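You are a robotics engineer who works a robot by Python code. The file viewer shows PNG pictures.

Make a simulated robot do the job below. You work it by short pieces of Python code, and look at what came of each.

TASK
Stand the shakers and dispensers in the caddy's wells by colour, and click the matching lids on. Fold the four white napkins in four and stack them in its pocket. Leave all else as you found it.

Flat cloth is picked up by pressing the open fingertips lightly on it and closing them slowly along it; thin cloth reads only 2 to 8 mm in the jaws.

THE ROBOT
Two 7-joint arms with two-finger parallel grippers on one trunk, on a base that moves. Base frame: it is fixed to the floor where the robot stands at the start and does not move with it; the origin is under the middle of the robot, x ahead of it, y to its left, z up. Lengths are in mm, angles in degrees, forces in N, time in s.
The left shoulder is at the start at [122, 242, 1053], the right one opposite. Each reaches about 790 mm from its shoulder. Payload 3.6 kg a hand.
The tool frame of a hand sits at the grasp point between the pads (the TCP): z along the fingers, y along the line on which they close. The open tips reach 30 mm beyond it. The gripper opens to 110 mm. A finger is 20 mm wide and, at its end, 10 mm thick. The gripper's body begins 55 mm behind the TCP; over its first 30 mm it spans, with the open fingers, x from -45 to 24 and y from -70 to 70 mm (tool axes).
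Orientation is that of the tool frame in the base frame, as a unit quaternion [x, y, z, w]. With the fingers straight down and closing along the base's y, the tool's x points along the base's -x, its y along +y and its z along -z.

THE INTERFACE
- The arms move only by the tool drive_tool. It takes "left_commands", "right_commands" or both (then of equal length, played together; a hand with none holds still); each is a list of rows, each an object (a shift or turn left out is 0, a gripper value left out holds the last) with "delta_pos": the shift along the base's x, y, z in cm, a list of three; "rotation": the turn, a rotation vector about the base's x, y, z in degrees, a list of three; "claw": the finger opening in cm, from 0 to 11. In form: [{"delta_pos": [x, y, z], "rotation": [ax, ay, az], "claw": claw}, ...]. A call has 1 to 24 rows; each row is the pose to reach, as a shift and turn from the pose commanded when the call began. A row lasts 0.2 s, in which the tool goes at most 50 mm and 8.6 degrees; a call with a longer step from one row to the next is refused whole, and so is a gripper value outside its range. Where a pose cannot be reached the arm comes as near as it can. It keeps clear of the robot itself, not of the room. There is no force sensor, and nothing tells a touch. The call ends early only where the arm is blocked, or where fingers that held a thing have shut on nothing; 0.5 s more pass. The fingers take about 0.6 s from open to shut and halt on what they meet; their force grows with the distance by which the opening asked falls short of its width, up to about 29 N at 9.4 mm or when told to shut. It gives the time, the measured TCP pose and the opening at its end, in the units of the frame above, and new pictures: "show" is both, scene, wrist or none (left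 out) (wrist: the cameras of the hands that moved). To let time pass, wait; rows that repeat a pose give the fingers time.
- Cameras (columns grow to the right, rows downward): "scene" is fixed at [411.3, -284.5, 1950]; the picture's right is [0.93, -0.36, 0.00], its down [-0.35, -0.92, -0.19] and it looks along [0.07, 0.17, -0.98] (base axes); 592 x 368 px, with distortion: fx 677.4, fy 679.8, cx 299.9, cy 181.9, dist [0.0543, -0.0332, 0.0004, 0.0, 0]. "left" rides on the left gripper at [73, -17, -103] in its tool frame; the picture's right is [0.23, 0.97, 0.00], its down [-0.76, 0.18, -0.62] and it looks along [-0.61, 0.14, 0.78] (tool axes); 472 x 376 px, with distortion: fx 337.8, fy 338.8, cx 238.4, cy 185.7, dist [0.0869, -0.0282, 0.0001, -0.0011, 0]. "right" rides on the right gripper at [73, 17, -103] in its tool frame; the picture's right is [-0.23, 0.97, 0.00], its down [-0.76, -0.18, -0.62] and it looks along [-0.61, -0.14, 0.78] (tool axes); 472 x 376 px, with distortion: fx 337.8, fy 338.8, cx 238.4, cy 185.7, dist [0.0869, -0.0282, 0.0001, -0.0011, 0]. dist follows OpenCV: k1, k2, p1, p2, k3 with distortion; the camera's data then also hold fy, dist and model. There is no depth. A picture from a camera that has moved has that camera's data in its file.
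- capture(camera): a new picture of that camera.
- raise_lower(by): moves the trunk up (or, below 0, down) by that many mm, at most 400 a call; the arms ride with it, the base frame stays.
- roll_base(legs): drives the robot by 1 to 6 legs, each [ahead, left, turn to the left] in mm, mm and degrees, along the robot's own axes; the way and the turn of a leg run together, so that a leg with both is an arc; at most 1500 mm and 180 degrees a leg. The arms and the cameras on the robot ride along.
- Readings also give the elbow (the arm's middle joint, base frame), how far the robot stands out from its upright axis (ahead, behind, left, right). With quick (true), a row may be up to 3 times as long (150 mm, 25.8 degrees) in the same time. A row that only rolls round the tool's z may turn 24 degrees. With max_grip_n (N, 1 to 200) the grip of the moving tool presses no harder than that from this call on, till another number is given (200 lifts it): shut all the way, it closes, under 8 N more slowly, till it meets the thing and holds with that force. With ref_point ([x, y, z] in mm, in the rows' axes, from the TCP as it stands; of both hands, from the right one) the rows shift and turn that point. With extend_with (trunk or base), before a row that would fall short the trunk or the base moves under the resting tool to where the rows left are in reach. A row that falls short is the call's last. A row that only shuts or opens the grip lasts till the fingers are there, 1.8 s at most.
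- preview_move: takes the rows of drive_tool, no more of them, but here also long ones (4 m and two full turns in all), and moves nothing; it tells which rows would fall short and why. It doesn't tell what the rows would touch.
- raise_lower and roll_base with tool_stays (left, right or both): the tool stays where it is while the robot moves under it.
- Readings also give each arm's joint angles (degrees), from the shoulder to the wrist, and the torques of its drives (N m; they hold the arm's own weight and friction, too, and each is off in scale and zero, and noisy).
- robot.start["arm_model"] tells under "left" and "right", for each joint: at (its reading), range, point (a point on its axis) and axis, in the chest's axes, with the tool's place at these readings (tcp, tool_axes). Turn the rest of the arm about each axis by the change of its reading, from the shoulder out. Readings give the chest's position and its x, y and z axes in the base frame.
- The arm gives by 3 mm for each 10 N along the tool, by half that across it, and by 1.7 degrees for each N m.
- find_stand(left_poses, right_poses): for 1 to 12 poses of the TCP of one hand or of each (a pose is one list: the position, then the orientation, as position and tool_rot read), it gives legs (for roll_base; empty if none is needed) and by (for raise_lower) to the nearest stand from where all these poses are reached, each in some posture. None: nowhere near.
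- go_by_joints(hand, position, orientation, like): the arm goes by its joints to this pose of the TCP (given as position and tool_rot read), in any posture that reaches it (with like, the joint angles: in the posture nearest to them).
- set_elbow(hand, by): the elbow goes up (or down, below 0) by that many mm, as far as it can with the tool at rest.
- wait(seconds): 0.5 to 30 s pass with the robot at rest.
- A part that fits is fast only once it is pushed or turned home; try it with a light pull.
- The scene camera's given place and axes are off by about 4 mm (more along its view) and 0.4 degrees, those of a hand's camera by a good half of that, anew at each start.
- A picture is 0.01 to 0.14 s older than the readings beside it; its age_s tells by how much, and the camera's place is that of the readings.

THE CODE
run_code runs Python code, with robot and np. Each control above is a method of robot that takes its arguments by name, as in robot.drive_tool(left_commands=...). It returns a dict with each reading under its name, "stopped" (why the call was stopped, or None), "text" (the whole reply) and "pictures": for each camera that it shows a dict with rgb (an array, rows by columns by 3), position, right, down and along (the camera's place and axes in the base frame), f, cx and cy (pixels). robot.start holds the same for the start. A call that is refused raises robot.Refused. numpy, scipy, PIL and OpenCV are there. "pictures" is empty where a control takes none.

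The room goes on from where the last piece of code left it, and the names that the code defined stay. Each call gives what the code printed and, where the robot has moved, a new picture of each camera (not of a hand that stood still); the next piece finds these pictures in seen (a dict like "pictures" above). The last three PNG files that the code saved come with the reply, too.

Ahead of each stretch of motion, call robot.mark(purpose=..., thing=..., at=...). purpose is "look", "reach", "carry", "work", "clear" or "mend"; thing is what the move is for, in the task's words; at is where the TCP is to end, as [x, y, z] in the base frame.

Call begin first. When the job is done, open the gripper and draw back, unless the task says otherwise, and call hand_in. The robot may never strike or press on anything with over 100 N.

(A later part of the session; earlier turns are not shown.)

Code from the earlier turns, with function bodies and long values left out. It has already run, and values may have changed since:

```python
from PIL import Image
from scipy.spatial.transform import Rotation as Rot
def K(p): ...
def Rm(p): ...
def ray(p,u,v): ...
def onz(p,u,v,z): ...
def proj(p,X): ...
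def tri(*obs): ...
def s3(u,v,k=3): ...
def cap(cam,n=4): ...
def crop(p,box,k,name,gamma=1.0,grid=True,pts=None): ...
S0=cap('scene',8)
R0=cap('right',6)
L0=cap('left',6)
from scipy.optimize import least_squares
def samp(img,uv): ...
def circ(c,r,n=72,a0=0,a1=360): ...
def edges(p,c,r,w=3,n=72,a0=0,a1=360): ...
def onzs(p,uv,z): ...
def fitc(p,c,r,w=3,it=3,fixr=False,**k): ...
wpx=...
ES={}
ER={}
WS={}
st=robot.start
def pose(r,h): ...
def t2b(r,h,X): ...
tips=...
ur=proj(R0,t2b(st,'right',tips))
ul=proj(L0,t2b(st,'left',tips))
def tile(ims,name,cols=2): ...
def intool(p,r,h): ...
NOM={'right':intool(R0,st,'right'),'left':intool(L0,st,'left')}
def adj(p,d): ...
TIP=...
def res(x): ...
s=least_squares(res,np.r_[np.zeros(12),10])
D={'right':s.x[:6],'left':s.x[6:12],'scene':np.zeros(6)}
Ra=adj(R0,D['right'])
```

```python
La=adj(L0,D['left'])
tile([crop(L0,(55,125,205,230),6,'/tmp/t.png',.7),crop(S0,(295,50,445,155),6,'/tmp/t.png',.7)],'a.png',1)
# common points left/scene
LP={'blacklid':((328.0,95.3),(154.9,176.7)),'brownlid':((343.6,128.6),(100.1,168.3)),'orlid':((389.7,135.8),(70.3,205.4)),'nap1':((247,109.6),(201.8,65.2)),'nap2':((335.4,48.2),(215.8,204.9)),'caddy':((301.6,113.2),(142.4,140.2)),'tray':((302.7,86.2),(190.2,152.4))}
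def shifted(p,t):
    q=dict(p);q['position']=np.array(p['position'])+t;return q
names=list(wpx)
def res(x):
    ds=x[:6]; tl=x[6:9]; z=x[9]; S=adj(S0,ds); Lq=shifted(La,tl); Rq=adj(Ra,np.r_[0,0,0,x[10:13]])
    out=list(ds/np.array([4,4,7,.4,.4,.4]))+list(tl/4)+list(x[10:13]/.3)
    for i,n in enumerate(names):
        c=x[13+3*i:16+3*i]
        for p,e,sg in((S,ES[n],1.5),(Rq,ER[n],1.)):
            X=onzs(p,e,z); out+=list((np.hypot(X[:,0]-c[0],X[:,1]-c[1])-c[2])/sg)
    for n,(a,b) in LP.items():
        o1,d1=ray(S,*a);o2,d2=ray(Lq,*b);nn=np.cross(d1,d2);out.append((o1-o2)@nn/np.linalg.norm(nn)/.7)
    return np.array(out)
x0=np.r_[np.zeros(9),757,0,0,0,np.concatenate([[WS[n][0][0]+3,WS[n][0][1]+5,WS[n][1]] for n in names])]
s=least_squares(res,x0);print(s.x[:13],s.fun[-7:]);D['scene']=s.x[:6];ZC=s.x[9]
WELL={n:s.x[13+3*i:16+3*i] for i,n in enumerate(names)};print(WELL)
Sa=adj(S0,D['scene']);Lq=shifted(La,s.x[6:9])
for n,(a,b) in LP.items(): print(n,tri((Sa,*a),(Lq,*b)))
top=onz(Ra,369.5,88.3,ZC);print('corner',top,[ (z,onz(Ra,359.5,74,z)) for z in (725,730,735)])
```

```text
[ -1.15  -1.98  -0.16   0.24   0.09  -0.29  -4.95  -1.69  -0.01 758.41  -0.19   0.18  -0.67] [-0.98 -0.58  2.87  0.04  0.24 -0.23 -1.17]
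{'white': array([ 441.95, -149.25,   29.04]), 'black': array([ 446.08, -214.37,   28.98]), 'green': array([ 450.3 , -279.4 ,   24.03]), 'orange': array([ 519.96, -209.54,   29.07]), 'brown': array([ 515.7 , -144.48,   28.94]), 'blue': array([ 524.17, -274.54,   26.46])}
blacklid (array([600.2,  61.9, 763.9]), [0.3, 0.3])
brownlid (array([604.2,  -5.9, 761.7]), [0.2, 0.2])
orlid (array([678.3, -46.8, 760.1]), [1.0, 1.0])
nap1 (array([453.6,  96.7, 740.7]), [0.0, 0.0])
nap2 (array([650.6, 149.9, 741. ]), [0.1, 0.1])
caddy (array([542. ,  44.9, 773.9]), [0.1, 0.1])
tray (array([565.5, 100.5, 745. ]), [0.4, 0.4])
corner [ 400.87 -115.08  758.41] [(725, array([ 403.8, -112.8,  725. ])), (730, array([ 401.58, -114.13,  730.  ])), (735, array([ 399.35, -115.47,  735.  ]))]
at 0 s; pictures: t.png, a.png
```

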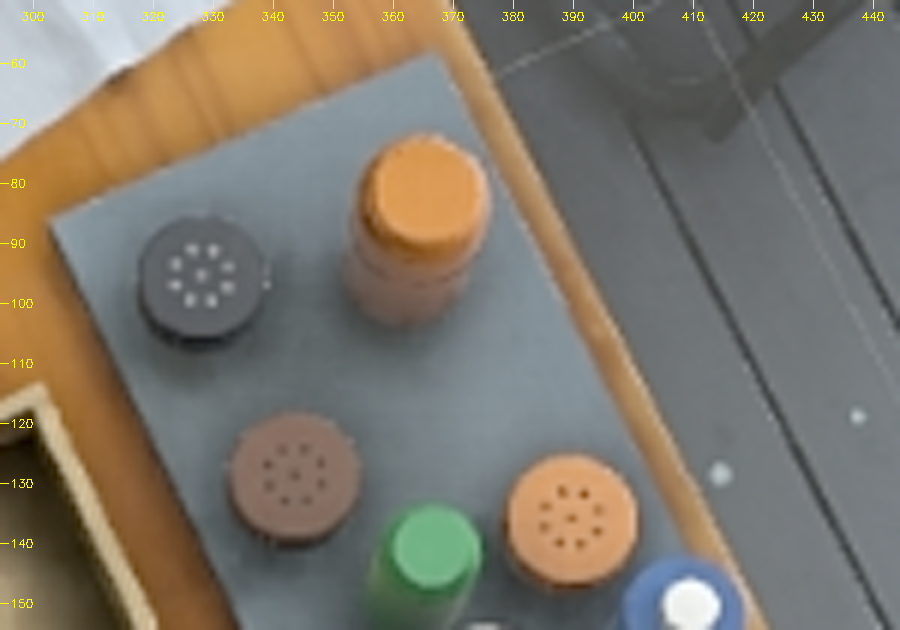

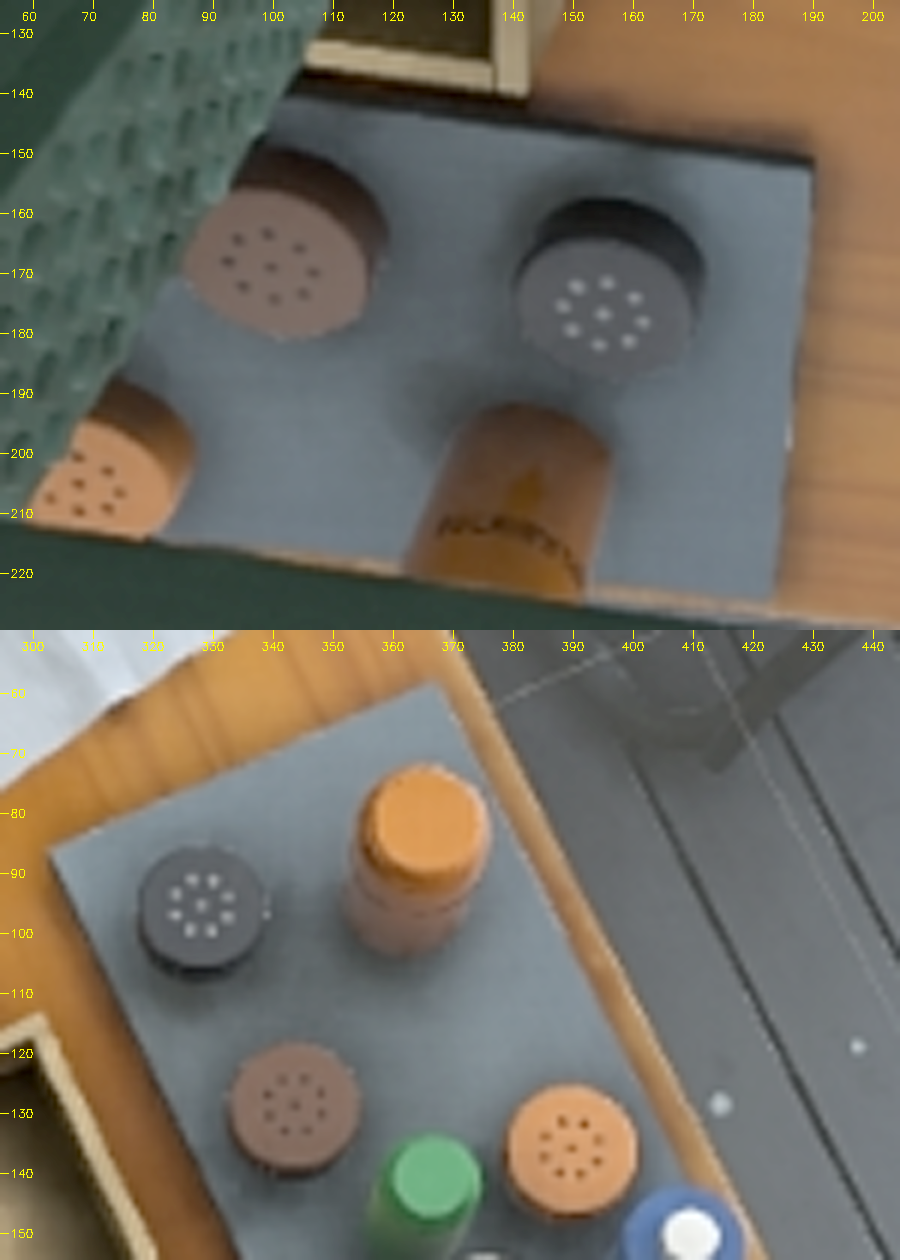

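```python
tops={'orange':((365.8,81),(362,94),17),'green':((367,140.5),(363,149.7),13),'white':((377,163),(371.5,173),17),'blue':((408.5,152.5),(403,161),16),'brown':((416,176.5),(409.5,184),17),'black':((421,221.5),(414.5,227),17)}
OBJ={}
for n,(a,b,r) in tops.items():
    B=onz(Sa,*b,738); zs=np.arange(780,860); e=[np.linalg.norm(onz(Sa,*a,z)[:2]-B[:2]) for z in zs]; z=zs[np.argmin(e)]
    c,r1,_,m=fitc(Sa,onz(Sa,*a,z),r,w=2.5); OBJ[n]=c; print(n,B,z,round(min(e),1),c,round(r1,1),round(m,2))
LID={}
for n,a in {'black':(328,95.3),'brown':(343.6,128.6),'orange':(389.7,135.8),'white':(377,197.7)}.items():
    c,r1,_,m=fitc(Sa,onz(Sa,*a,755),19.5,w=2); LID[n]=onz(Sa,*a,755); print('lid',n,LID[n],c,r1,m)
for n,a in {'pocket1':(225,148),'p2':(301.6,113.2),'p3':(337.5,188),'p4':(260,223.5)}.items(): print(n,onz(Sa,*a,768))
for a in [(204,103),(309,340),(323,367),(345,0),(482,268),(528,367)]: print('edge',onz(Sa,*a,733))
def downq(yaw): return (Rot.from_euler('z',yaw,degrees=True)*Rot.from_quat([0,1,0,0]))
ps=[list(OBJ[n][:2])+[815]+list(downq(0).as_quat()) for n in OBJ]+[list(WELL[n][:2])+[815]+list(downq(0).as_quat()) for n in ('white','green')]+[list(LID[n][:2])+[770]+list(downq(0).as_quat()) for n in ('black','orange')]+[list(OBJ['orange'][:2])+[920]+list(downq(0).as_quat())]
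r=robot.find_stand(right_poses=ps);print(r['text'])
```

```text
orange [664.73  49.47 738.  ] 810 0.0 [665.51  49.17 810.  ] 16.4 0.28
green [626.85 -50.07 738.  ] 806 0.6 [627.64 -50.99 806.  ] 12.1 0.22
white [625.11 -96.06 738.  ] 823 0.4 [624.17 -96.68 823.  ] 16.0 0.27
blue [687.37 -95.83 738.  ] 804 0.5 [687.82 -94.44 804.  ] 17.3 0.17
brown [ 682.03 -139.53  738.  ] 807 0.0 [ 681.58 -141.08  807.  ] 16.7 0.19
black [ 660.19 -215.09  738.  ] 807 0.9 [ 659.62 -213.93  807.  ] 17.1 0.34
lid black [601.78  64.81 755.  ] [601.76  64.69 755.  ] 19.414893163804905 0.24394828702529026
lid brown [605.44  -4.14 755.  ] [605.74  -4.32 755.  ] 19.290060964125438 0.30654106901048195
lid orange [678.83 -46.57 755.  ] [679.04 -47.07 755.  ] 19.5330040556543 0.1328966001167622
lid white [ 614.44 -143.84  755.  ] [ 614.71 -144.43  755.  ] 19.72446088989204 0.1702426001199786
pocket1 [391.32  35.12 768.  ]
p2 [542.75  46.65 768.  ]
p3 [ 553.3  -104.32  768.  ]
p4 [ 402.97 -114.66  768.  ]
edge [383.2  139.51 733.  ]
edge [ 412.35 -331.57  733.  ]
edge [ 418.8  -382.36  733.  ]
edge [704.86 236.8  733.  ]
edge [ 744.87 -324.66  733.  ]
edge [ 749.74 -506.91  733.  ]
legs: [[150.0, 150.0, 0.0]]
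by: 100.0
at 0 s; pictures: scene
```

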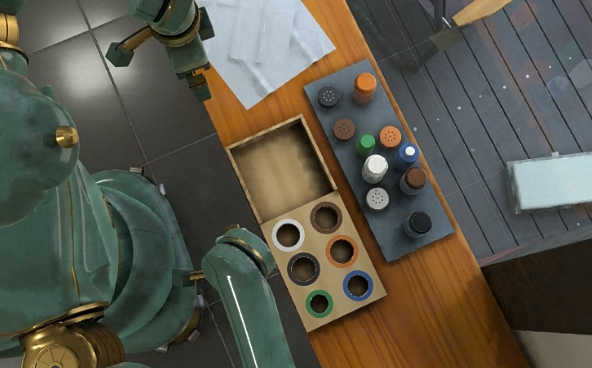

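```python
AM=robot.start['arm_model']
def fk(h,q):
    m=AM[h]; Rr=np.eye(3); t=np.zeros(3); pts=[]
    for i in range(7):
        a=np.array(m['axis'][i]);a=a/np.linalg.norm(a);p=np.array(m['point'][i]); pts.append(Rr@p+t)
        Ri=Rot.from_rotvec(a*np.radians(q[i]-m['at'][i])).as_matrix()
        t=t+Rr@(p-Ri@p); Rr=Rr@Ri
    return Rr@np.array(m['tcp'])+t, Rr@np.array(m['tool_axes']).T, np.array(pts)
def ik(h,p,R,chest,q0=None):
    cp,ca=chest; ca=np.array(ca); pl=ca@(np.array(p)-cp); Rl=ca@R.as_matrix(); rg=np.array(AM[h]['range'])
    q0=np.clip(np.array(AM[h]['at'] if q0 is None else q0,float),rg[:,0]+.1,rg[:,1]-.1)
    def f(q):
        t,M,_=fk(h,q); return np.r_[t-pl,Rot.from_matrix(M@Rl.T).as_rotvec()*300,(q-q0)*.01]
    s=least_squares(f,q0,bounds=(rg[:,0],rg[:,1])); return s.x,np.linalg.norm(s.fun[:6])
ch=(np.array(st['chest position']),st['chest axes'])
for off in ([0,0,0],[60,0,0],[60,100,0],[80,120,0]):
    print(off)
    for n,p in list(OBJ.items())+[('wg',np.r_[WELL['green'][:2],800]),('ww',np.r_[WELL['white'][:2],800])]:
        o=[]
        for z in (770,900):
            q,e=ik('right',[p[0],p[1],z],downq(0),(ch[0]+off,ch[1])); o+=[q.round(0),round(e,1)]
        print('  ',n,*o)
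```

```text
[0, 0, 0]
   orange [ 98. -23. -99.  11. 122. -95.  63.] 17.6 [ 111.  -23.  -90.   11.  129. -112.   71.] 12.5
   green [ 97.   8. -92.  60. 114. -99.  83.] 0.0 [ 109.   10.  -87.   63.  129. -115.   92.] 0.0
   white [  97.   17.  -91.   68.  113. -100.   82.] 0.0 [ 109.   18.  -87.   70.  129. -116.   91.] 0.0
   blue [ 98.   1. -92.  33. 117. -98.  62.] 0.0 [ 109.    4.  -87.   38.  127. -116.   73.] 0.0
   brown [ 97.  12. -91.  45. 116. -98.  64.] 0.0 [ 109.   13.  -86.   49.  127. -116.   75.] 0.0
   black [ 96.  26. -89.  61. 114. -99.  65.] 0.0 [ 108.   28.  -85.   64.  128. -118.   76.] 0.0
   wg [ 95.  64. -95. 122. 106. -95.  88.] 0.0 [ 112.   65.  -88.  124.  133. -115.   98.] 0.0
   ww [  95.   41.  -95.  121.  107. -101.  112.] 0.0 [ 113.   42.  -90.  124.  132. -110.  117.] 0.0
[60, 0, 0]
   orange [ 97.  -8. -94.  48. 115. -98.  86.] 0.0 [ 110.   -6.  -88.   52.  130. -114.   96.] 0.0
   green [  97.   16.  -93.   81.  112. -100.   97.] 0.0 [ 110.   17.  -89.   84.  131. -113.  104.] 0.0
   white [  96.   24.  -92.   87.  112. -100.   95.] 0.0 [ 110.   25.  -88.   90.  131. -114.  103.] 0.0
   blue [ 97.  16. -91.  66. 113. -99.  81.] 0.0 [ 109.   17.  -87.   69.  129. -116.   91.] 0.0
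   brown [  96.   24.  -91.   73.  113. -100.   80.] 0.0 [ 109.   25.  -87.   75.  130. -116.   90.] 0.0
   black [ 95.  36. -90.  83. 112. -99.  78.] 0.0 [ 108.   37.  -86.   86.  130. -117.   87.] 0.0
   wg [ 95.  70. -98. 135. 102. -95.  95.] 0.0 [ 114.   72.  -89.  137.  135. -114.  104.] 0.0
   ww [  94.   44.  -97.  133.  104. -102.  123.] 0.0 [ 116.   44.  -91.  136.  133. -108.  126.] 0.0
[60, 100, 0]
   orange [  97.   12.  -92.   69.  113. -100.   88.] 0.0 [ 110.   13.  -88.   71.  130. -115.   97.] 0.0
   green [  96.   32.  -91.   90.  111. -100.   90.] 0.0 [ 110.   33.  -88.   93.  131. -115.   98.] 0.0
   white [ 95.  39. -91.  93. 111. -99.  86.] 0.0 [ 109.   40.  -87.   96.  131. -116.   95.] 0.0
   blue [ 96.  30. -90.  73. 113. -99.  74.] 0.0 [ 108.   31.  -86.   76.  129. -117.   84.] 0.0
   brown [ 95.  36. -89.  76. 113. -99.  71.] 0.0 [ 108.   37.  -85.   79.  130. -118.   81.] 0.0
   black [ 95.  47. -89.  82. 113. -98.  65.] 0.0 [ 107.   49.  -84.   84.  130. -118.   76.] 0.0
   wg [  99.   86. -102.  128.  104.  -89.   70.] 0.0 [ 114.   88.  -90.  131.  135. -118.   82.] 0.0
   ww [ 94.  65. -98. 137. 102. -97. 103.] 0.0 [ 114.   67.  -90.  140.  135. -113.  110.] 0.0
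[80, 120, 0]
   orange [  96.   17.  -92.   78.  112. -100.   92.] 0.0 [ 110.   18.  -88.   81.  130. -114.  100.] 0.0
   green [  95.   37.  -92.   97.  111. -100.   91.] 0.0 [ 110.   38.  -88.   99.  131. -115.  100.] 0.0
   white [ 95.  44. -91.  99. 111. -99.  86.] 0.0 [ 110.   45.  -87.  102.  132. -116.   95.] 0.0
   blue [ 96.  35. -90.  81. 113. -99.  76.] 0.0 [ 108.   36.  -86.   83.  130. -117.   86.] 0.0
   brown [ 95.  42. -89.  83. 113. -99.  72.] 0.0 [ 108.   43.  -85.   85.  130. -118.   82.] 0.0
   black [ 95.  53. -89.  87. 113. -97.  64.] 0.0 [ 107.   54.  -85.   89.  130. -118.   75.] 0.0
   wg [ 101.   92. -105.  130.  103.  -89.   66.] 0.0 [ 116.   94.  -91.  132.  136. -119.   79.] 0.0
   ww [  94.   71. -100.  140.  100.  -95.  100.] 0.0 [ 115.   73.  -89.  143.  136. -114.  108.] 0.0
at 0 s; pictures: none, as the robot has not moved
```

```python
from scipy.spatial.transform import Slerp
CMD={}; LAST={'r':st}; LOG=[]
def sync(r,hs=('left','right')):
    for h in hs:
        p,R=pose(r,h); CMD[h]=[p,R,r[h+'_width']]
def yawof(R):
    x=R.apply([1,0,0]); return np.degrees(np.arctan2(-x[1],-x[0]))
def wp(p=None,R=None,w=None,v=None,n=None): return dict(p=p,R=R,w=w,v=v,n=n)
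def build(h,wps,v=40):
    p0,R0_,w0=CMD[h]; p,R,w=p0.copy(),R0_,w0; seq=[]
    for a in wps:
        p1=p if a['p'] is None else np.array(a['p'],float)
        R1=R if a['R'] is None else (a['R'] if isinstance(a['R'],Rot) else downq(a['R']))
        w1=w if a['w'] is None else a['w']
        rv=(R1*R.inv()).as_rotvec()
        n=a['n'] or max(1,int(np.ceil(np.linalg.norm(p1-p)/(a['v'] or v)-1e-6)),int(np.ceil(np.degrees(np.linalg.norm(rv))/8.2)))
        for i in range(1,n+1):
            f=i/n; seq.append((p+(p1-p)*f,Rot.from_rotvec(rv*f)*R,w+(w1-w)*f))
        p,R,w=p1,R1,w1
    return seq
def rows(h,seq):
    p0,R0_,w0=CMD[h]
    return [{'delta_pos':[float(x) for x in (p-p0)/10],'rotation':[float(x) for x in np.degrees((R*R0_.inv()).as_rotvec())],'claw':float(np.clip(w/10,0,11))} for p,R,w in seq]
def play(seqs,**kw):
    n=max(len(s) for s in seqs.values())
    seqs={h:s+[s[-1]]*(n-len(s)) for h,s in seqs.items()}
    for i in range(0,n,24):
        r=robot.drive_tool(**{h+'_commands':rows(h,s[i:i+24]) for h,s in seqs.items()},**kw); LAST['r']=r
        for h,s in seqs.items(): CMD[h]=list(s[i:i+24][-1])
        if r['stopped']: print('STOPPED',r['stopped'],r['text']); sync(r,list(seqs)); break
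    for h in seqs:
        p,R=pose(r,h); print(h,'t',r['time_s'],'at',p,'err',p-CMD[h][0],'rot err',np.degrees((R*CMD[h][1].inv()).as_rotvec()),'w',r[h+'_width'],'q',np.round(r[h+'_joint angles']))
    return r
def go(h,*wps,v=40,**kw): return play({h:build(h,wps,v)},**kw)
def hc(h,n=4):
    p=adj(cap(h,n),D[h]); p['tcp'],p['R']=pose(LAST['r'],h); return p
robot.mark(purpose='reach',thing='black shaker',at=[660,-214,805])
r=robot.roll_base(legs=[[55,40,0]]);LAST['r']=r;sync(r);print(r['text'])
r=go('right',wp([590,-190,885],0,60))
R1=hc('right');crop(R1,(0,0,472,300),3,'a.png',.7)
```

```text
time_s: 1.7
left_position: [453.3, 163.4, 1009.2]
left_tool_rot: [-0.003, 1.0, 0.001, 0.0]
left_width: 110.0
left_joint angles: [135.9, 37.5, -91.4, 124.1, 154.2, -110.5, 122.7]
left_joint torques: [12.64, -0.73, 5.18, -3.12, 0.05, -0.02, 0.02]
left_elbow: [408.9, 448.9, 1182.9]
right_position: [413.4, -157.2, 888.5]
right_tool_rot: [0.002, 1.0, 0.003, -0.003]
right_width: 110.0
right_joint angles: [114.0, 56.4, -91.2, 144.1, 131.6, -108.6, 122.7]
right_joint torques: [10.11, -0.74, 5.91, -0.46, 0.14, -0.14, 0.06]
right_elbow: [372.9, -444.9, 1078.0]
trunk travel left (down, up): [-172.0, 591.0]
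robot x, y, heading: [57.0, 41.5, -0.0]
stands out: [450.0, 310.0, 470.0, 550.0]
chest position: [159.2, 40.4, 1058.7]
chest axes: [[0.9582, 0.0001, -0.286], [-0.0001, 1.0, -0.0002], [0.286, 0.0002, 0.9582]]
right t 3.6 at [ 589.3 -190.4  885.9] err [-0.7 -0.4  0.9] rot err [-0.23  0.    0.23] w 60.1 q [ 109.   48.  -89.  105.  129. -113.   94.]
at 4 s; pictures: scene, right, left, a.png
```

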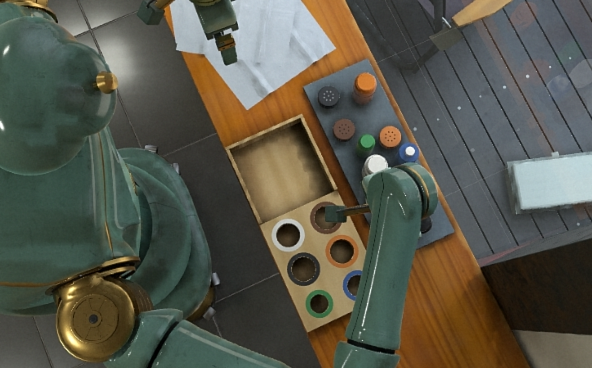

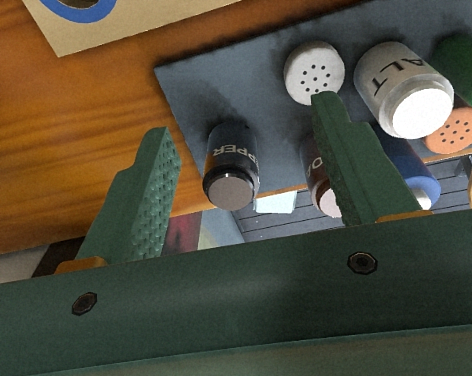

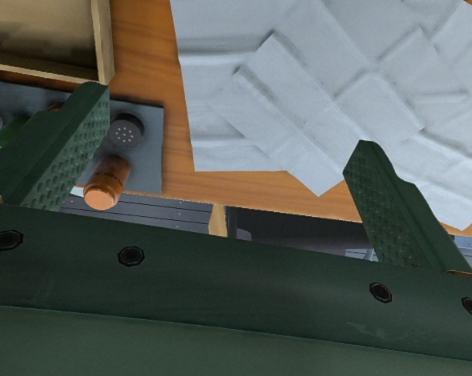

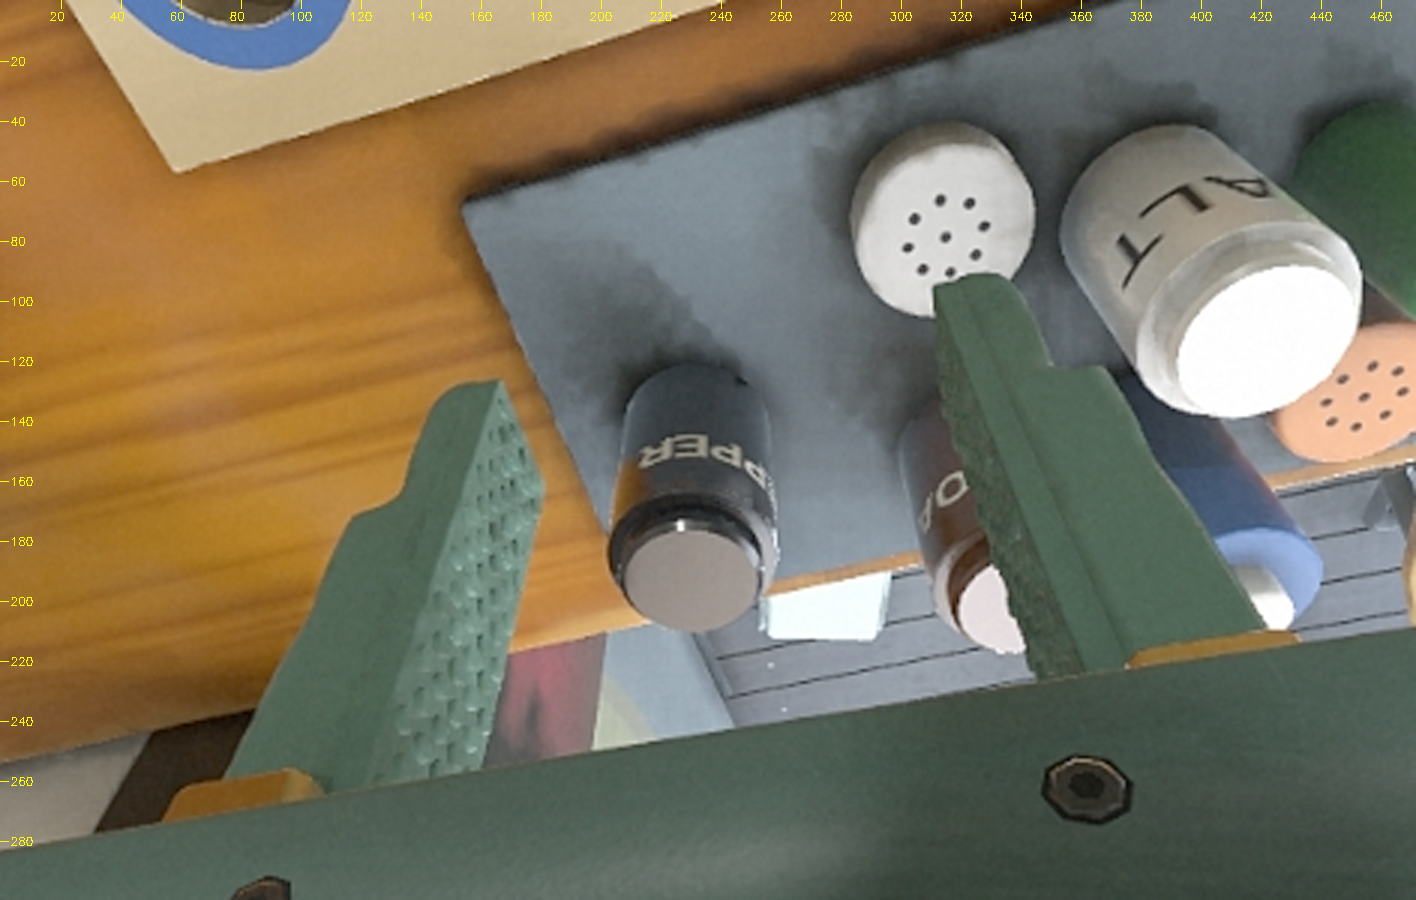

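```python
MOUNT={'right':np.array([73,17,-103.]),'left':np.array([73,-17,-103.])}
L1=hc('left')
def stereo_circ(ps,c0,r0,kws=None,w=2.5):
    # fit one horizontal circle in several pictures; c0: a start for each picture
    E=[fitc(p,c,r0,w=w,**(kws[i] if kws else {}))[2] for i,(p,c) in enumerate(zip(ps,c0))]
    def f(x): return np.concatenate([np.hypot(*(onzs(p,e,x[2])[:,:2]-x[:2]).T)-x[3] for p,e in zip(ps,E)])
    s=least_squares(f,np.r_[c0[0],r0],loss='cauchy',f_scale=.7); return s.x,np.median(np.abs(s.fun)),E
for n,uv,z in (('black',(230.5,193),805),('white',(422,113),808)):
    x,m,E=stereo_circ([R1,Sa],[onz(R1,*uv,z),onz(Sa,*tops[n][0],z)],15.5);print(n,x,m, tri((R1,*uv),(Sa,*tops[n][0])))
print('white lid',tri((R1,314.8,78.6),(Sa,377,197.7)),'or lid',tri((R1,454.3,131.8),(Sa,389.7,135.8)))
print('tray corner',tri((R1,153.7,68),(Sa,387.3,262.3)),'caddy corner',tri((R1,58.3,57.3),(Sa,386.6,294.3)))
print('left: black lid',tri((La,154.9,176.7),(L1,124.5,132.5)),tri((Sa,328,95.3),(L1,124.5,132.5)))
crop(R1,(190,110,280,220),9,'a.png',.7);crop(R1,(270,25,472,220),6,'b.png',.9);crop(L1,(60,90,180,220),7,'c.png',.8)
```

```text
black [ 656.05 -212.76  814.6    14.7 ] 0.3288193047816055 (array([ 659.7, -213.9,  809. ]), [0.5, 0.5])
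white [628.4  -95.66 808.56  15.37] 0.35217713819556273 (array([628.8, -94. , 806.4]), [0.5, 0.5])
white lid (array([ 612.7, -145.3,  765. ]), [0.3, 0.3]) or lid (array([678.4, -48.6, 760.1]), [1.3, 1.3])
tray corner (array([ 591.2, -255.8,  735.7]), [0.2, 0.2]) caddy corner (array([ 566.1, -306.8,  755.6]), [0.2, 0.2])
left: black lid (array([602.8,  64.1, 765.7]), [0.7, 0.7]) (array([601.6,  63.4, 764.2]), [1.7, 1.7])
at 4 s; pictures: a.png, b.png, c.png
```

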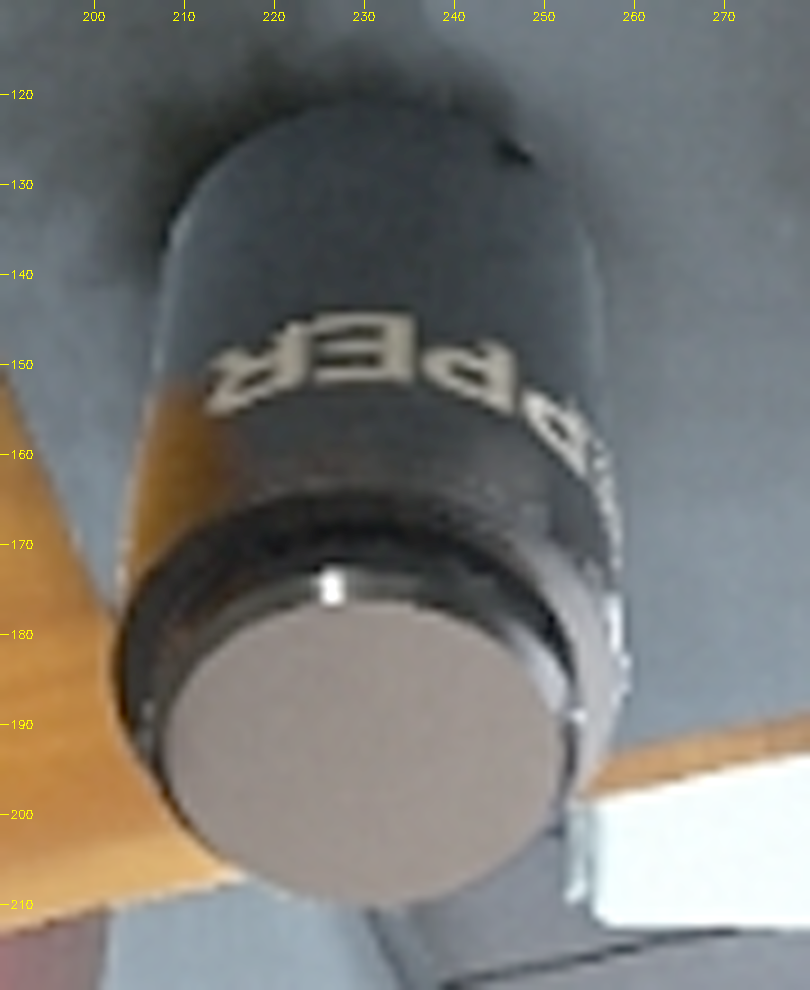

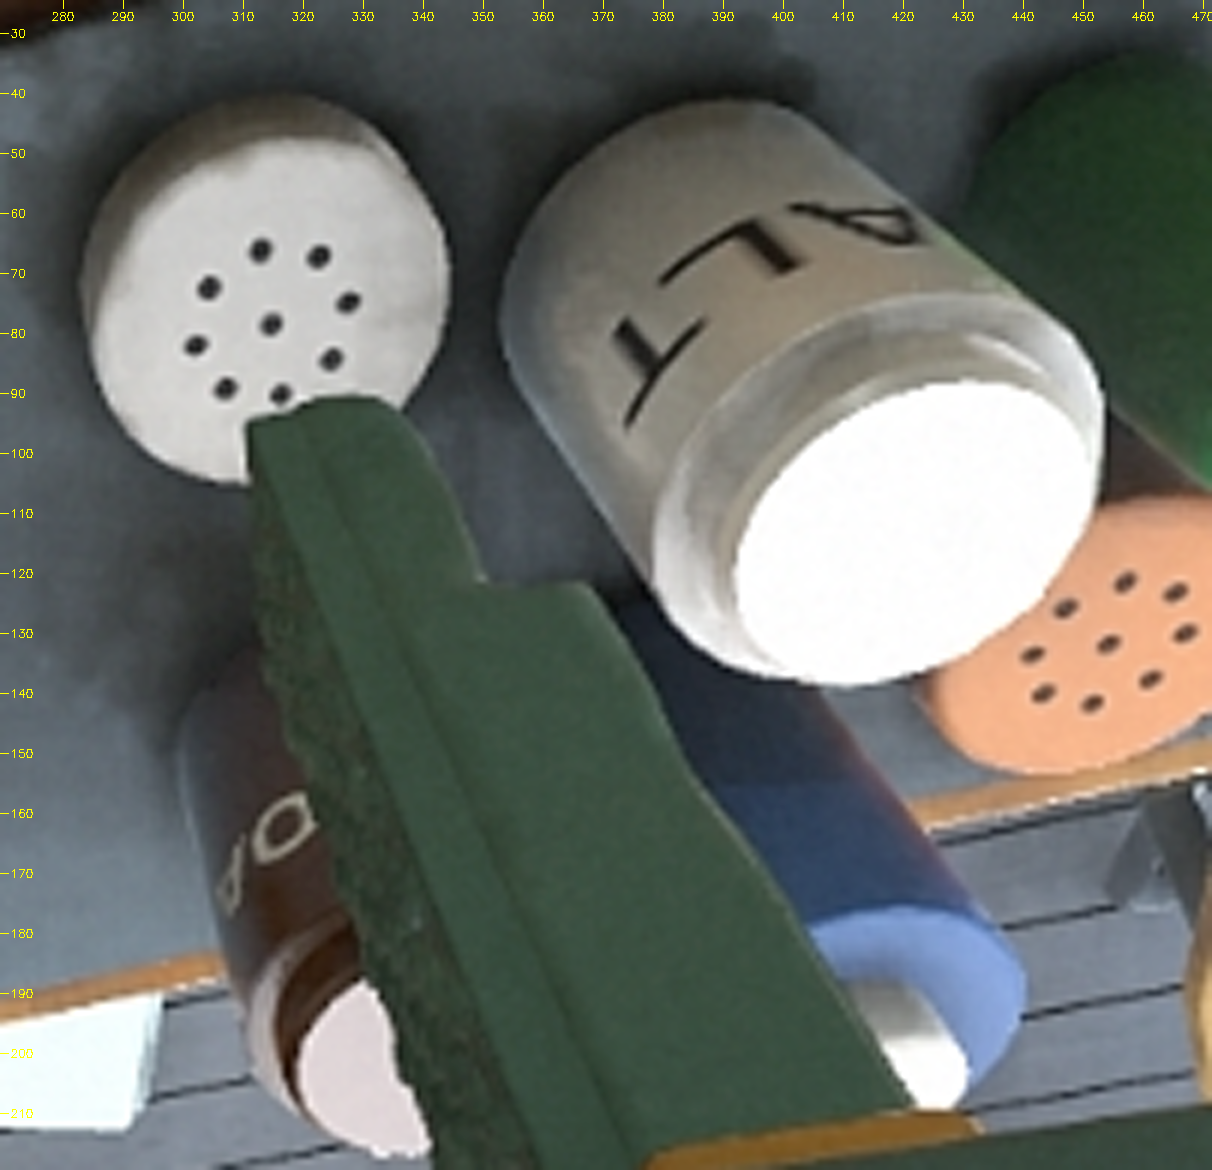

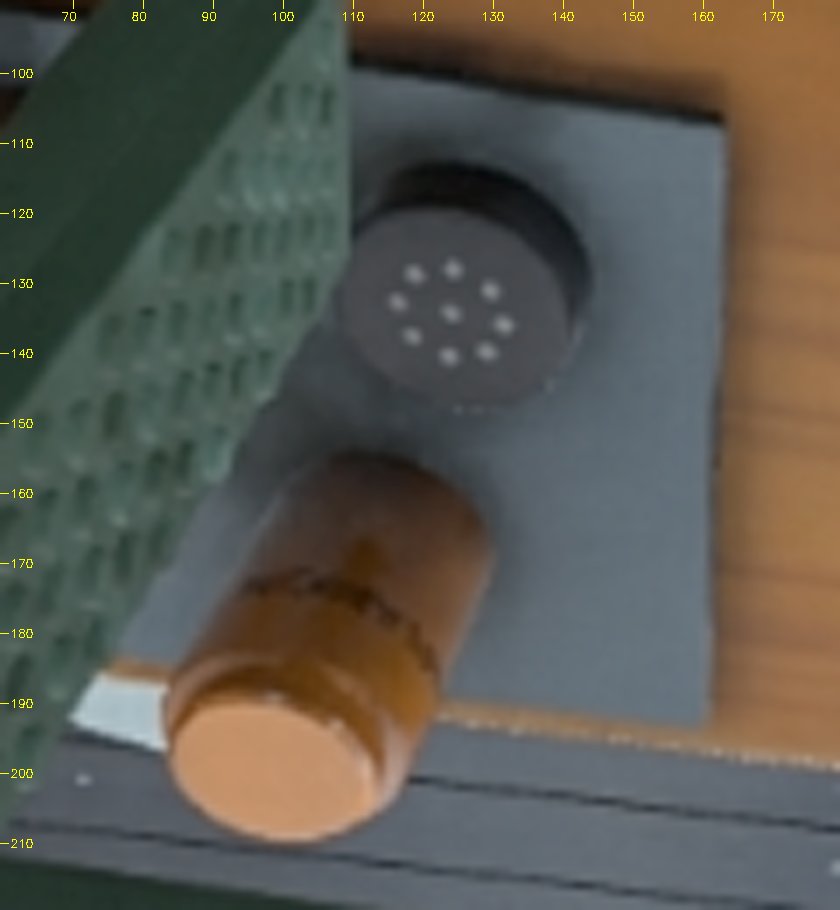

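```python
for n,uv in (('black',(230.5,193)),('white',(422,113))):
    c,r_,e,m=fitc(R1,onz(R1,*uv,808),15.5,w=2);print(n,c,r_,m)
OBJ['white']=c
robot.mark(purpose='reach',thing='black shaker',at=[659,-214,802])
r=go('right',wp([659,-214,850],0,58))
R2=hc('right')
c,r_,e,m=fitc(R2,[660,-214,808],15.4,w=3);print(c,r_,m)
crop(R2,(0,0,472,300),3,'a.png',.7,pts=e)
```

```text
black [ 661.43 -214.18  808.  ] 15.095218810501343 0.17387390122319069
white [628.91 -95.63 808.  ] 15.294146018687755 0.12903573416872582
right t 4.7 at [ 657.5 -214.1  850.3] err [-1.5 -0.1  0.3] rot err [-0.11  0.11  0.23] w 57.0 q [ 103.   42.  -86.   86.  123. -111.   79.]
[ 661.71 -213.98  808.  ] 16.12689179926982 0.2437442301430064
at 5 s; pictures: scene, right, a.png
```

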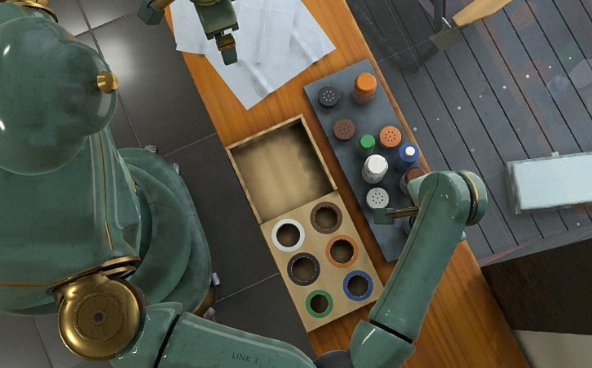

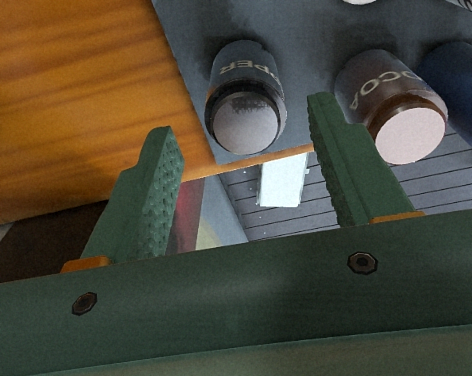

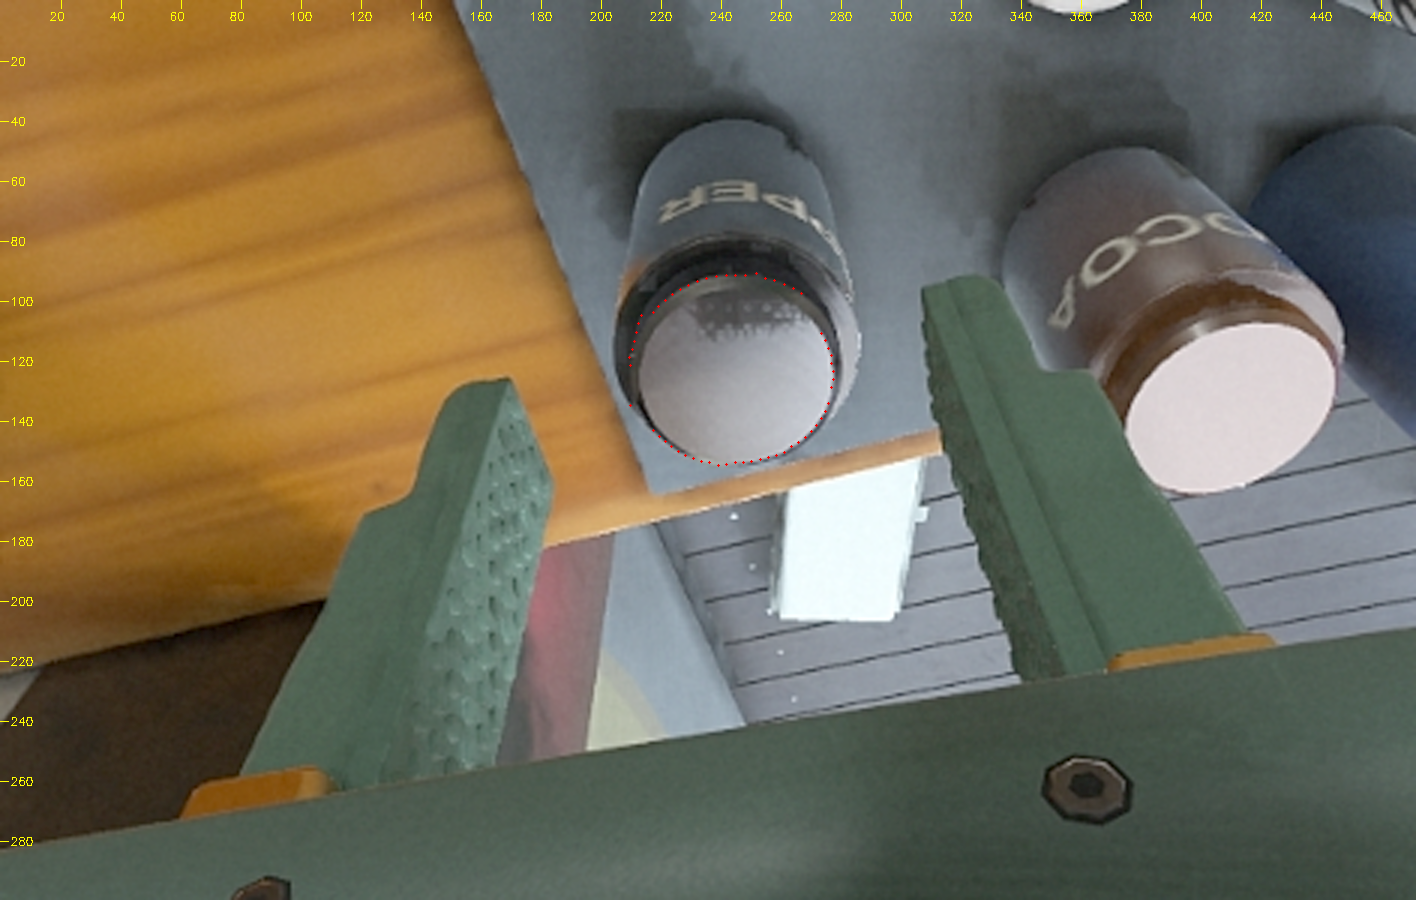

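```python
c,r_,e,m=fitc(R2,onz(R2,410,135,808),15.4,w=2);print('brown',c,r_,m);OBJ['brown']=c
def rebias(h,dp,drv=(0,0,0)):
    CMD[h][0]=CMD[h][0]+np.array(dp); CMD[h][1]=Rot.from_rotvec(np.radians(drv))*CMD[h][1]
rebias('right',[-1,-.2,.5],[-.17,.05,.2])
r=go('right',wp([661.5,-214.1,800],0,52,v=25),wp(w=0))
G=hc('right')
c,r_,e,m=fitc(G,[661.5,-214,808],15.2,w=1.5);print(c,r_,m,G['tcp'])
crop(G,(0,0,472,300),3,'a.png',.7,pts=e)
```

```text
brown [ 685.94 -139.54  808.  ] 15.120016307689783 0.07824684731332976
right t 6.3 at [ 661.3 -214.   800.3] err [-0.2  0.1  0.3] rot err [ 0.23 -0.23 -0.23] w 38.9 q [  96.   41.  -86.   84.  116. -105.   75.]
[ 662.6 -214.4  808. ] 15.403839783773877 0.17029003554753963 [ 661.3 -214.   800.3]
at 6 s; pictures: scene, right, a.png
```

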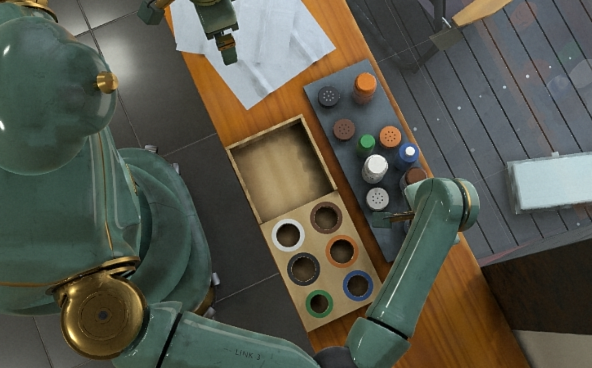

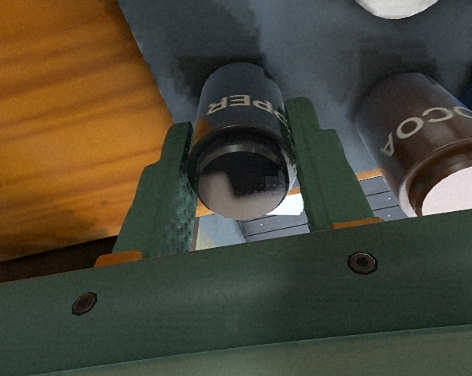

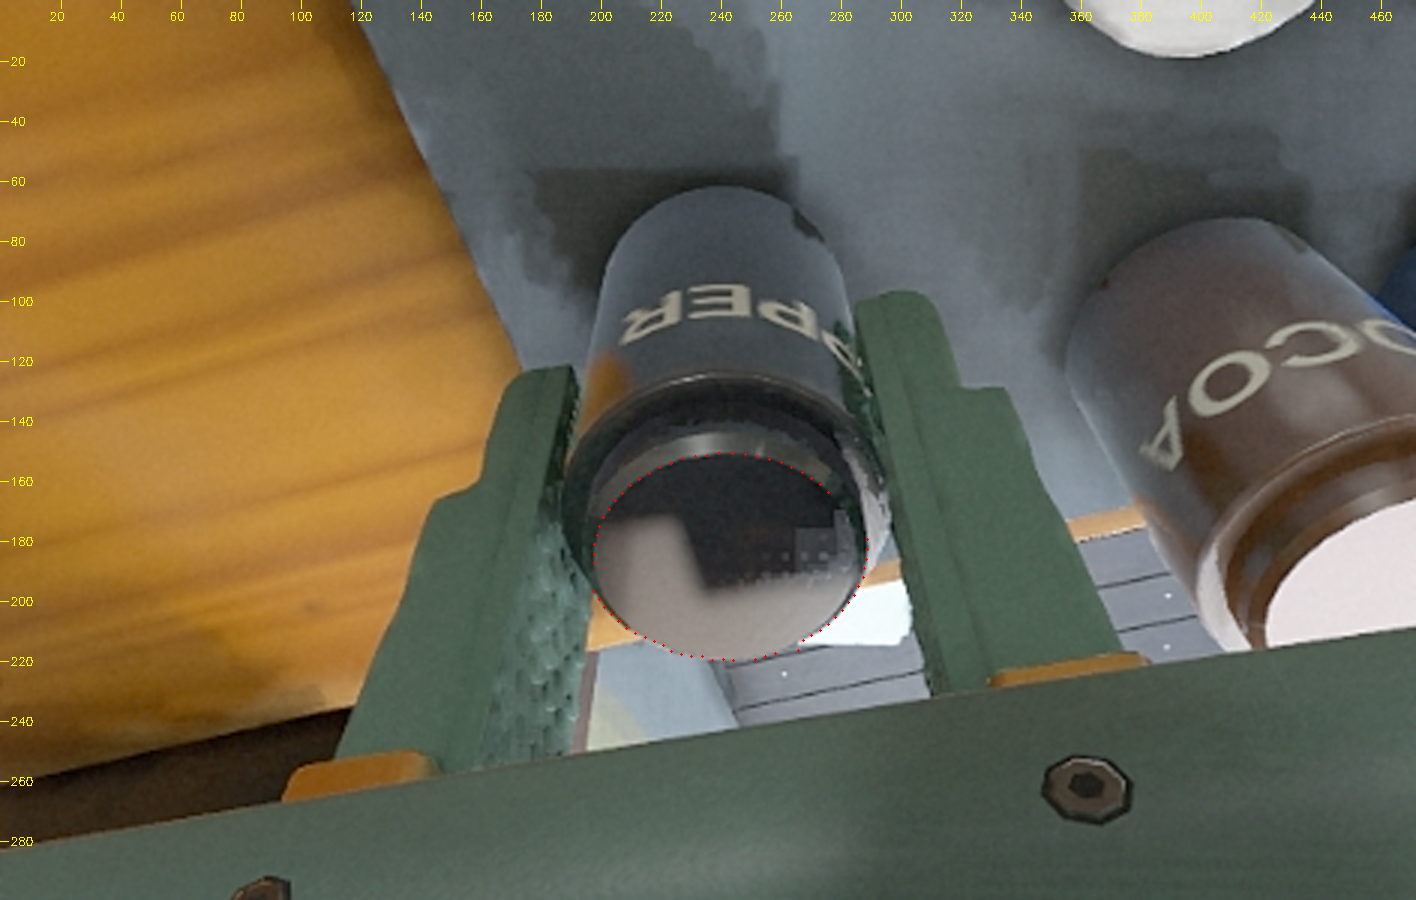

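```python
x,m,E=stereo_circ([R1,G],[[661.4,-214.2,808],[662.6,-214.4,808]],15.2,w=1.5);print(x,m)
for z in (733,736,739,742):
    print(z,fitc(G,[661.5,-214.2,z],19.4,w=2.5,a0=110,a1=240)[:2],fitc(G,[661.5,-214.2,z],19.4,w=2.5,a0=110,a1=240,fixr=True)[0])
robot.mark(purpose='carry',thing='black shaker',at=[446,-214,800])
r=go('right',wp([661.5,-214.1,825],v=25),wp([640,-214,848]),wp([480,-214,848],v=45),wp([446,-214.4,835]))
H=hc('right')
def ringfit(p,n,a0,a1,z=None,w=3.5):
    c,r_,e,m=fitc(p,[*WELL[n][:2],z or ZC],WELL[n][2],w=w,fixr=True,a0=a0,a1=a1); return c[:2]-WELL[n][:2],e,m
crop(H,(0,0,472,300),3,'a.png',.7,pts=np.vstack([proj(H,circ([*WELL[n][:2],ZC],WELL[n][2])) for n in WELL]))
```

```text
[ 661.83 -214.19  808.38   15.31] 0.3815496335218338
733 (array([ 655.49, -214.29,  733.  ]), np.float64(13.83285887366223)) [ 664.25 -214.99  733.  ]
736 (array([ 664.65, -214.86,  736.  ]), np.float64(20.593617413148856)) [ 663.29 -214.77  736.  ]
739 (array([ 663.28, -214.56,  739.  ]), np.float64(20.211860433265485)) [ 662.34 -214.52  739.  ]
742 (array([ 661.9 , -214.27,  742.  ]), np.float64(19.829609204351936)) [ 661.4  -214.25  742.  ]
right t 8.2 at [ 446.2 -214.1  835.6] err [0.2 0.3 0.6] rot err [ 0.11 -0.11 -0.34] w 38.9 q [ 102.   67.  -91.  138.  118. -106.  105.]
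at 8 s; pictures: scene, right, a.png
```

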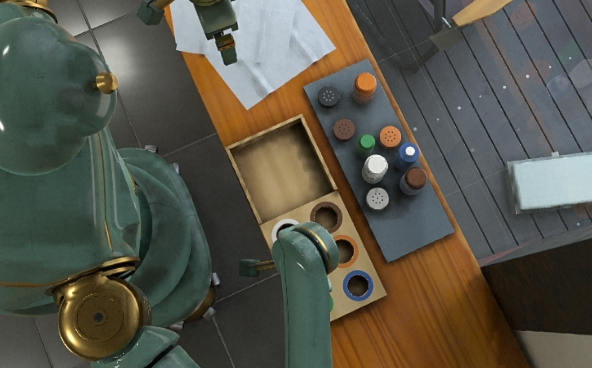

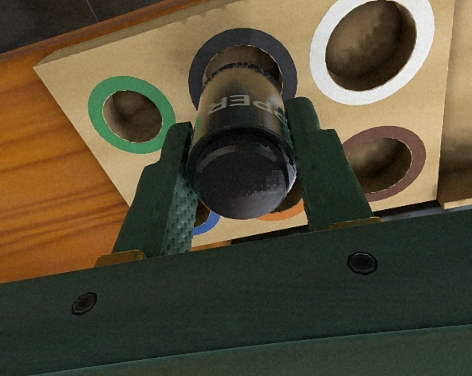

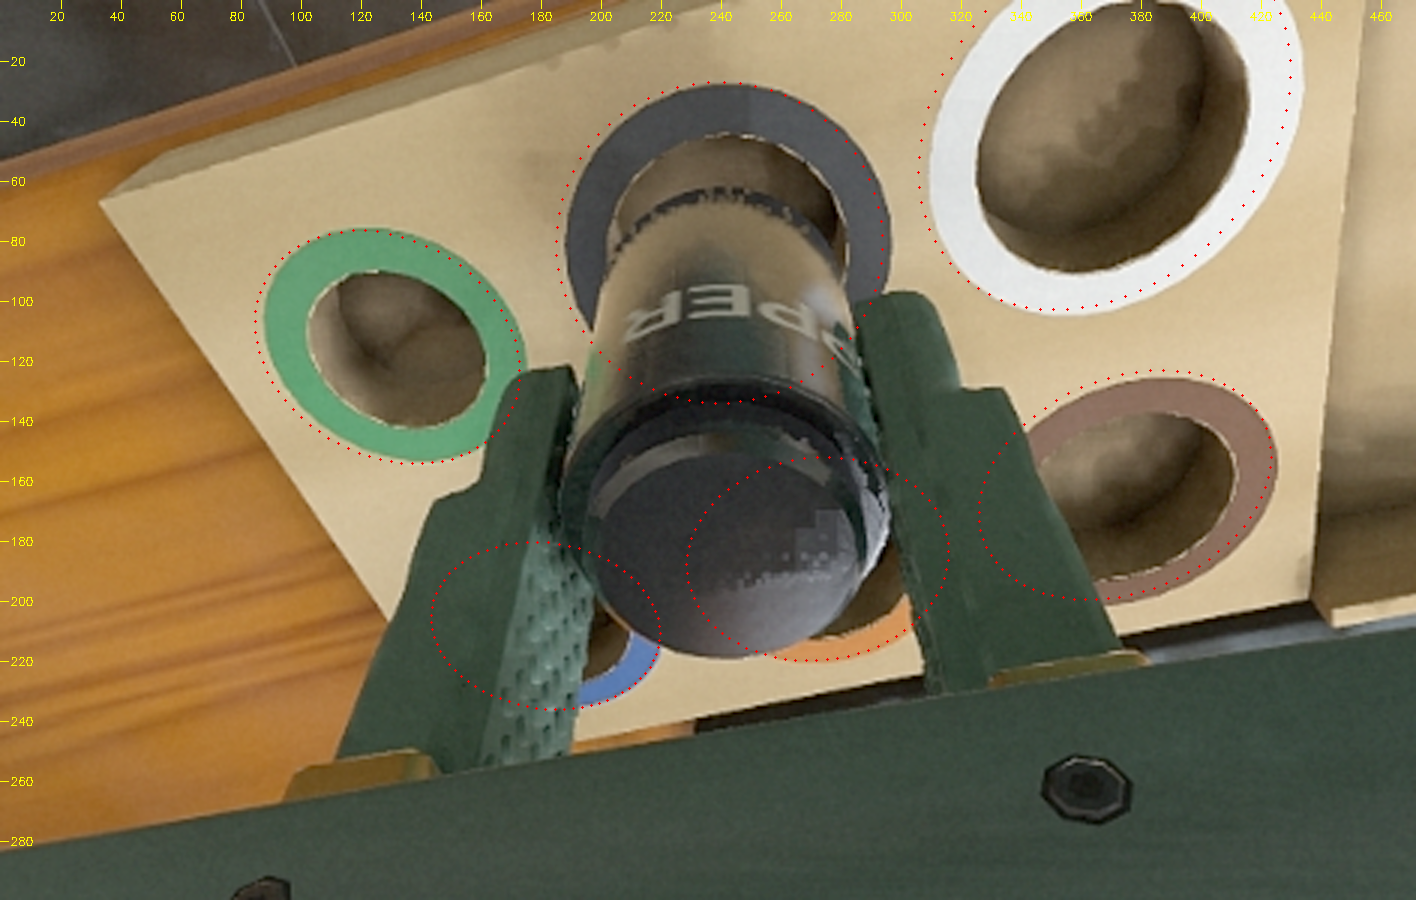

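```python
WC=np.mean([WELL[n][:2] for n in WELL],0)
def wellpos(n,x):
    a=np.radians(x[3]);M=np.array([[np.cos(a),-np.sin(a)],[np.sin(a),np.cos(a)]]); return np.r_[WC+M@(WELL[n][:2]-WC)+x[:2],ZC+x[2]]
def caddyfit(p,x0=(0,0,0,0),use=None):
    x=np.array(x0,float); use=use or list(WELL)
    for w,fs in ((3.5,1.),(2,.5),(1.5,.3)):
        E={n:edges(p,wellpos(n,x),WELL[n][2],w) for n in use}; E={n:e for n,e in E.items() if len(e)>5}
        def f(x): return np.r_[np.concatenate([np.linalg.norm(onzs(p,e,ZC+x[2])-wellpos(n,x),axis=1)-WELL[n][2] for n,e in E.items()]),x[2]/20,x[3]/5]
        s=least_squares(f,x,loss='cauchy',f_scale=fs);x=s.x
    ok=np.abs(s.fun[:-2])<.5
    return x,np.vstack(list(E.values()))[ok],ok.sum()
x,e,n=caddyfit(H,(1,1.3,0,0));print(x,n,wellpos('black',x))
t=H['tcp']
for dz in (-64,-61,-58):
    c,r_,e2,m=fitc(H,t+[0.5,0,dz],19.4,w=2,a0=110,a1=240,fixr=True);print(dz,c,c-t,m)
c,r_,e3,m=fitc(H,t+[0.5,0,8.2],15.3,w=1.5);print('top',c-t,r_,m)
crop(H,(70,0,440,240),4,'a.png',.7,pts=np.vstack([e,e2,e3]))
```

```text
[ 0.53  1.24  0.45 -0.74] 261 [ 446.58 -212.65  758.86]
-64 [ 448.28 -214.26  771.6 ] [  2.08  -0.16 -64.  ] 0.2080765351759002
-61 [ 447.31 -213.95  774.6 ] [  1.11   0.15 -61.  ] 0.1610207422461638
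-58 [ 446.37 -213.82  777.6 ] [  0.17   0.28 -58.  ] 0.16333580282178417
top [ 0.7  -0.08  8.2 ] 15.178516509432123 0.1888211848055361
at 8 s; pictures: a.png
```

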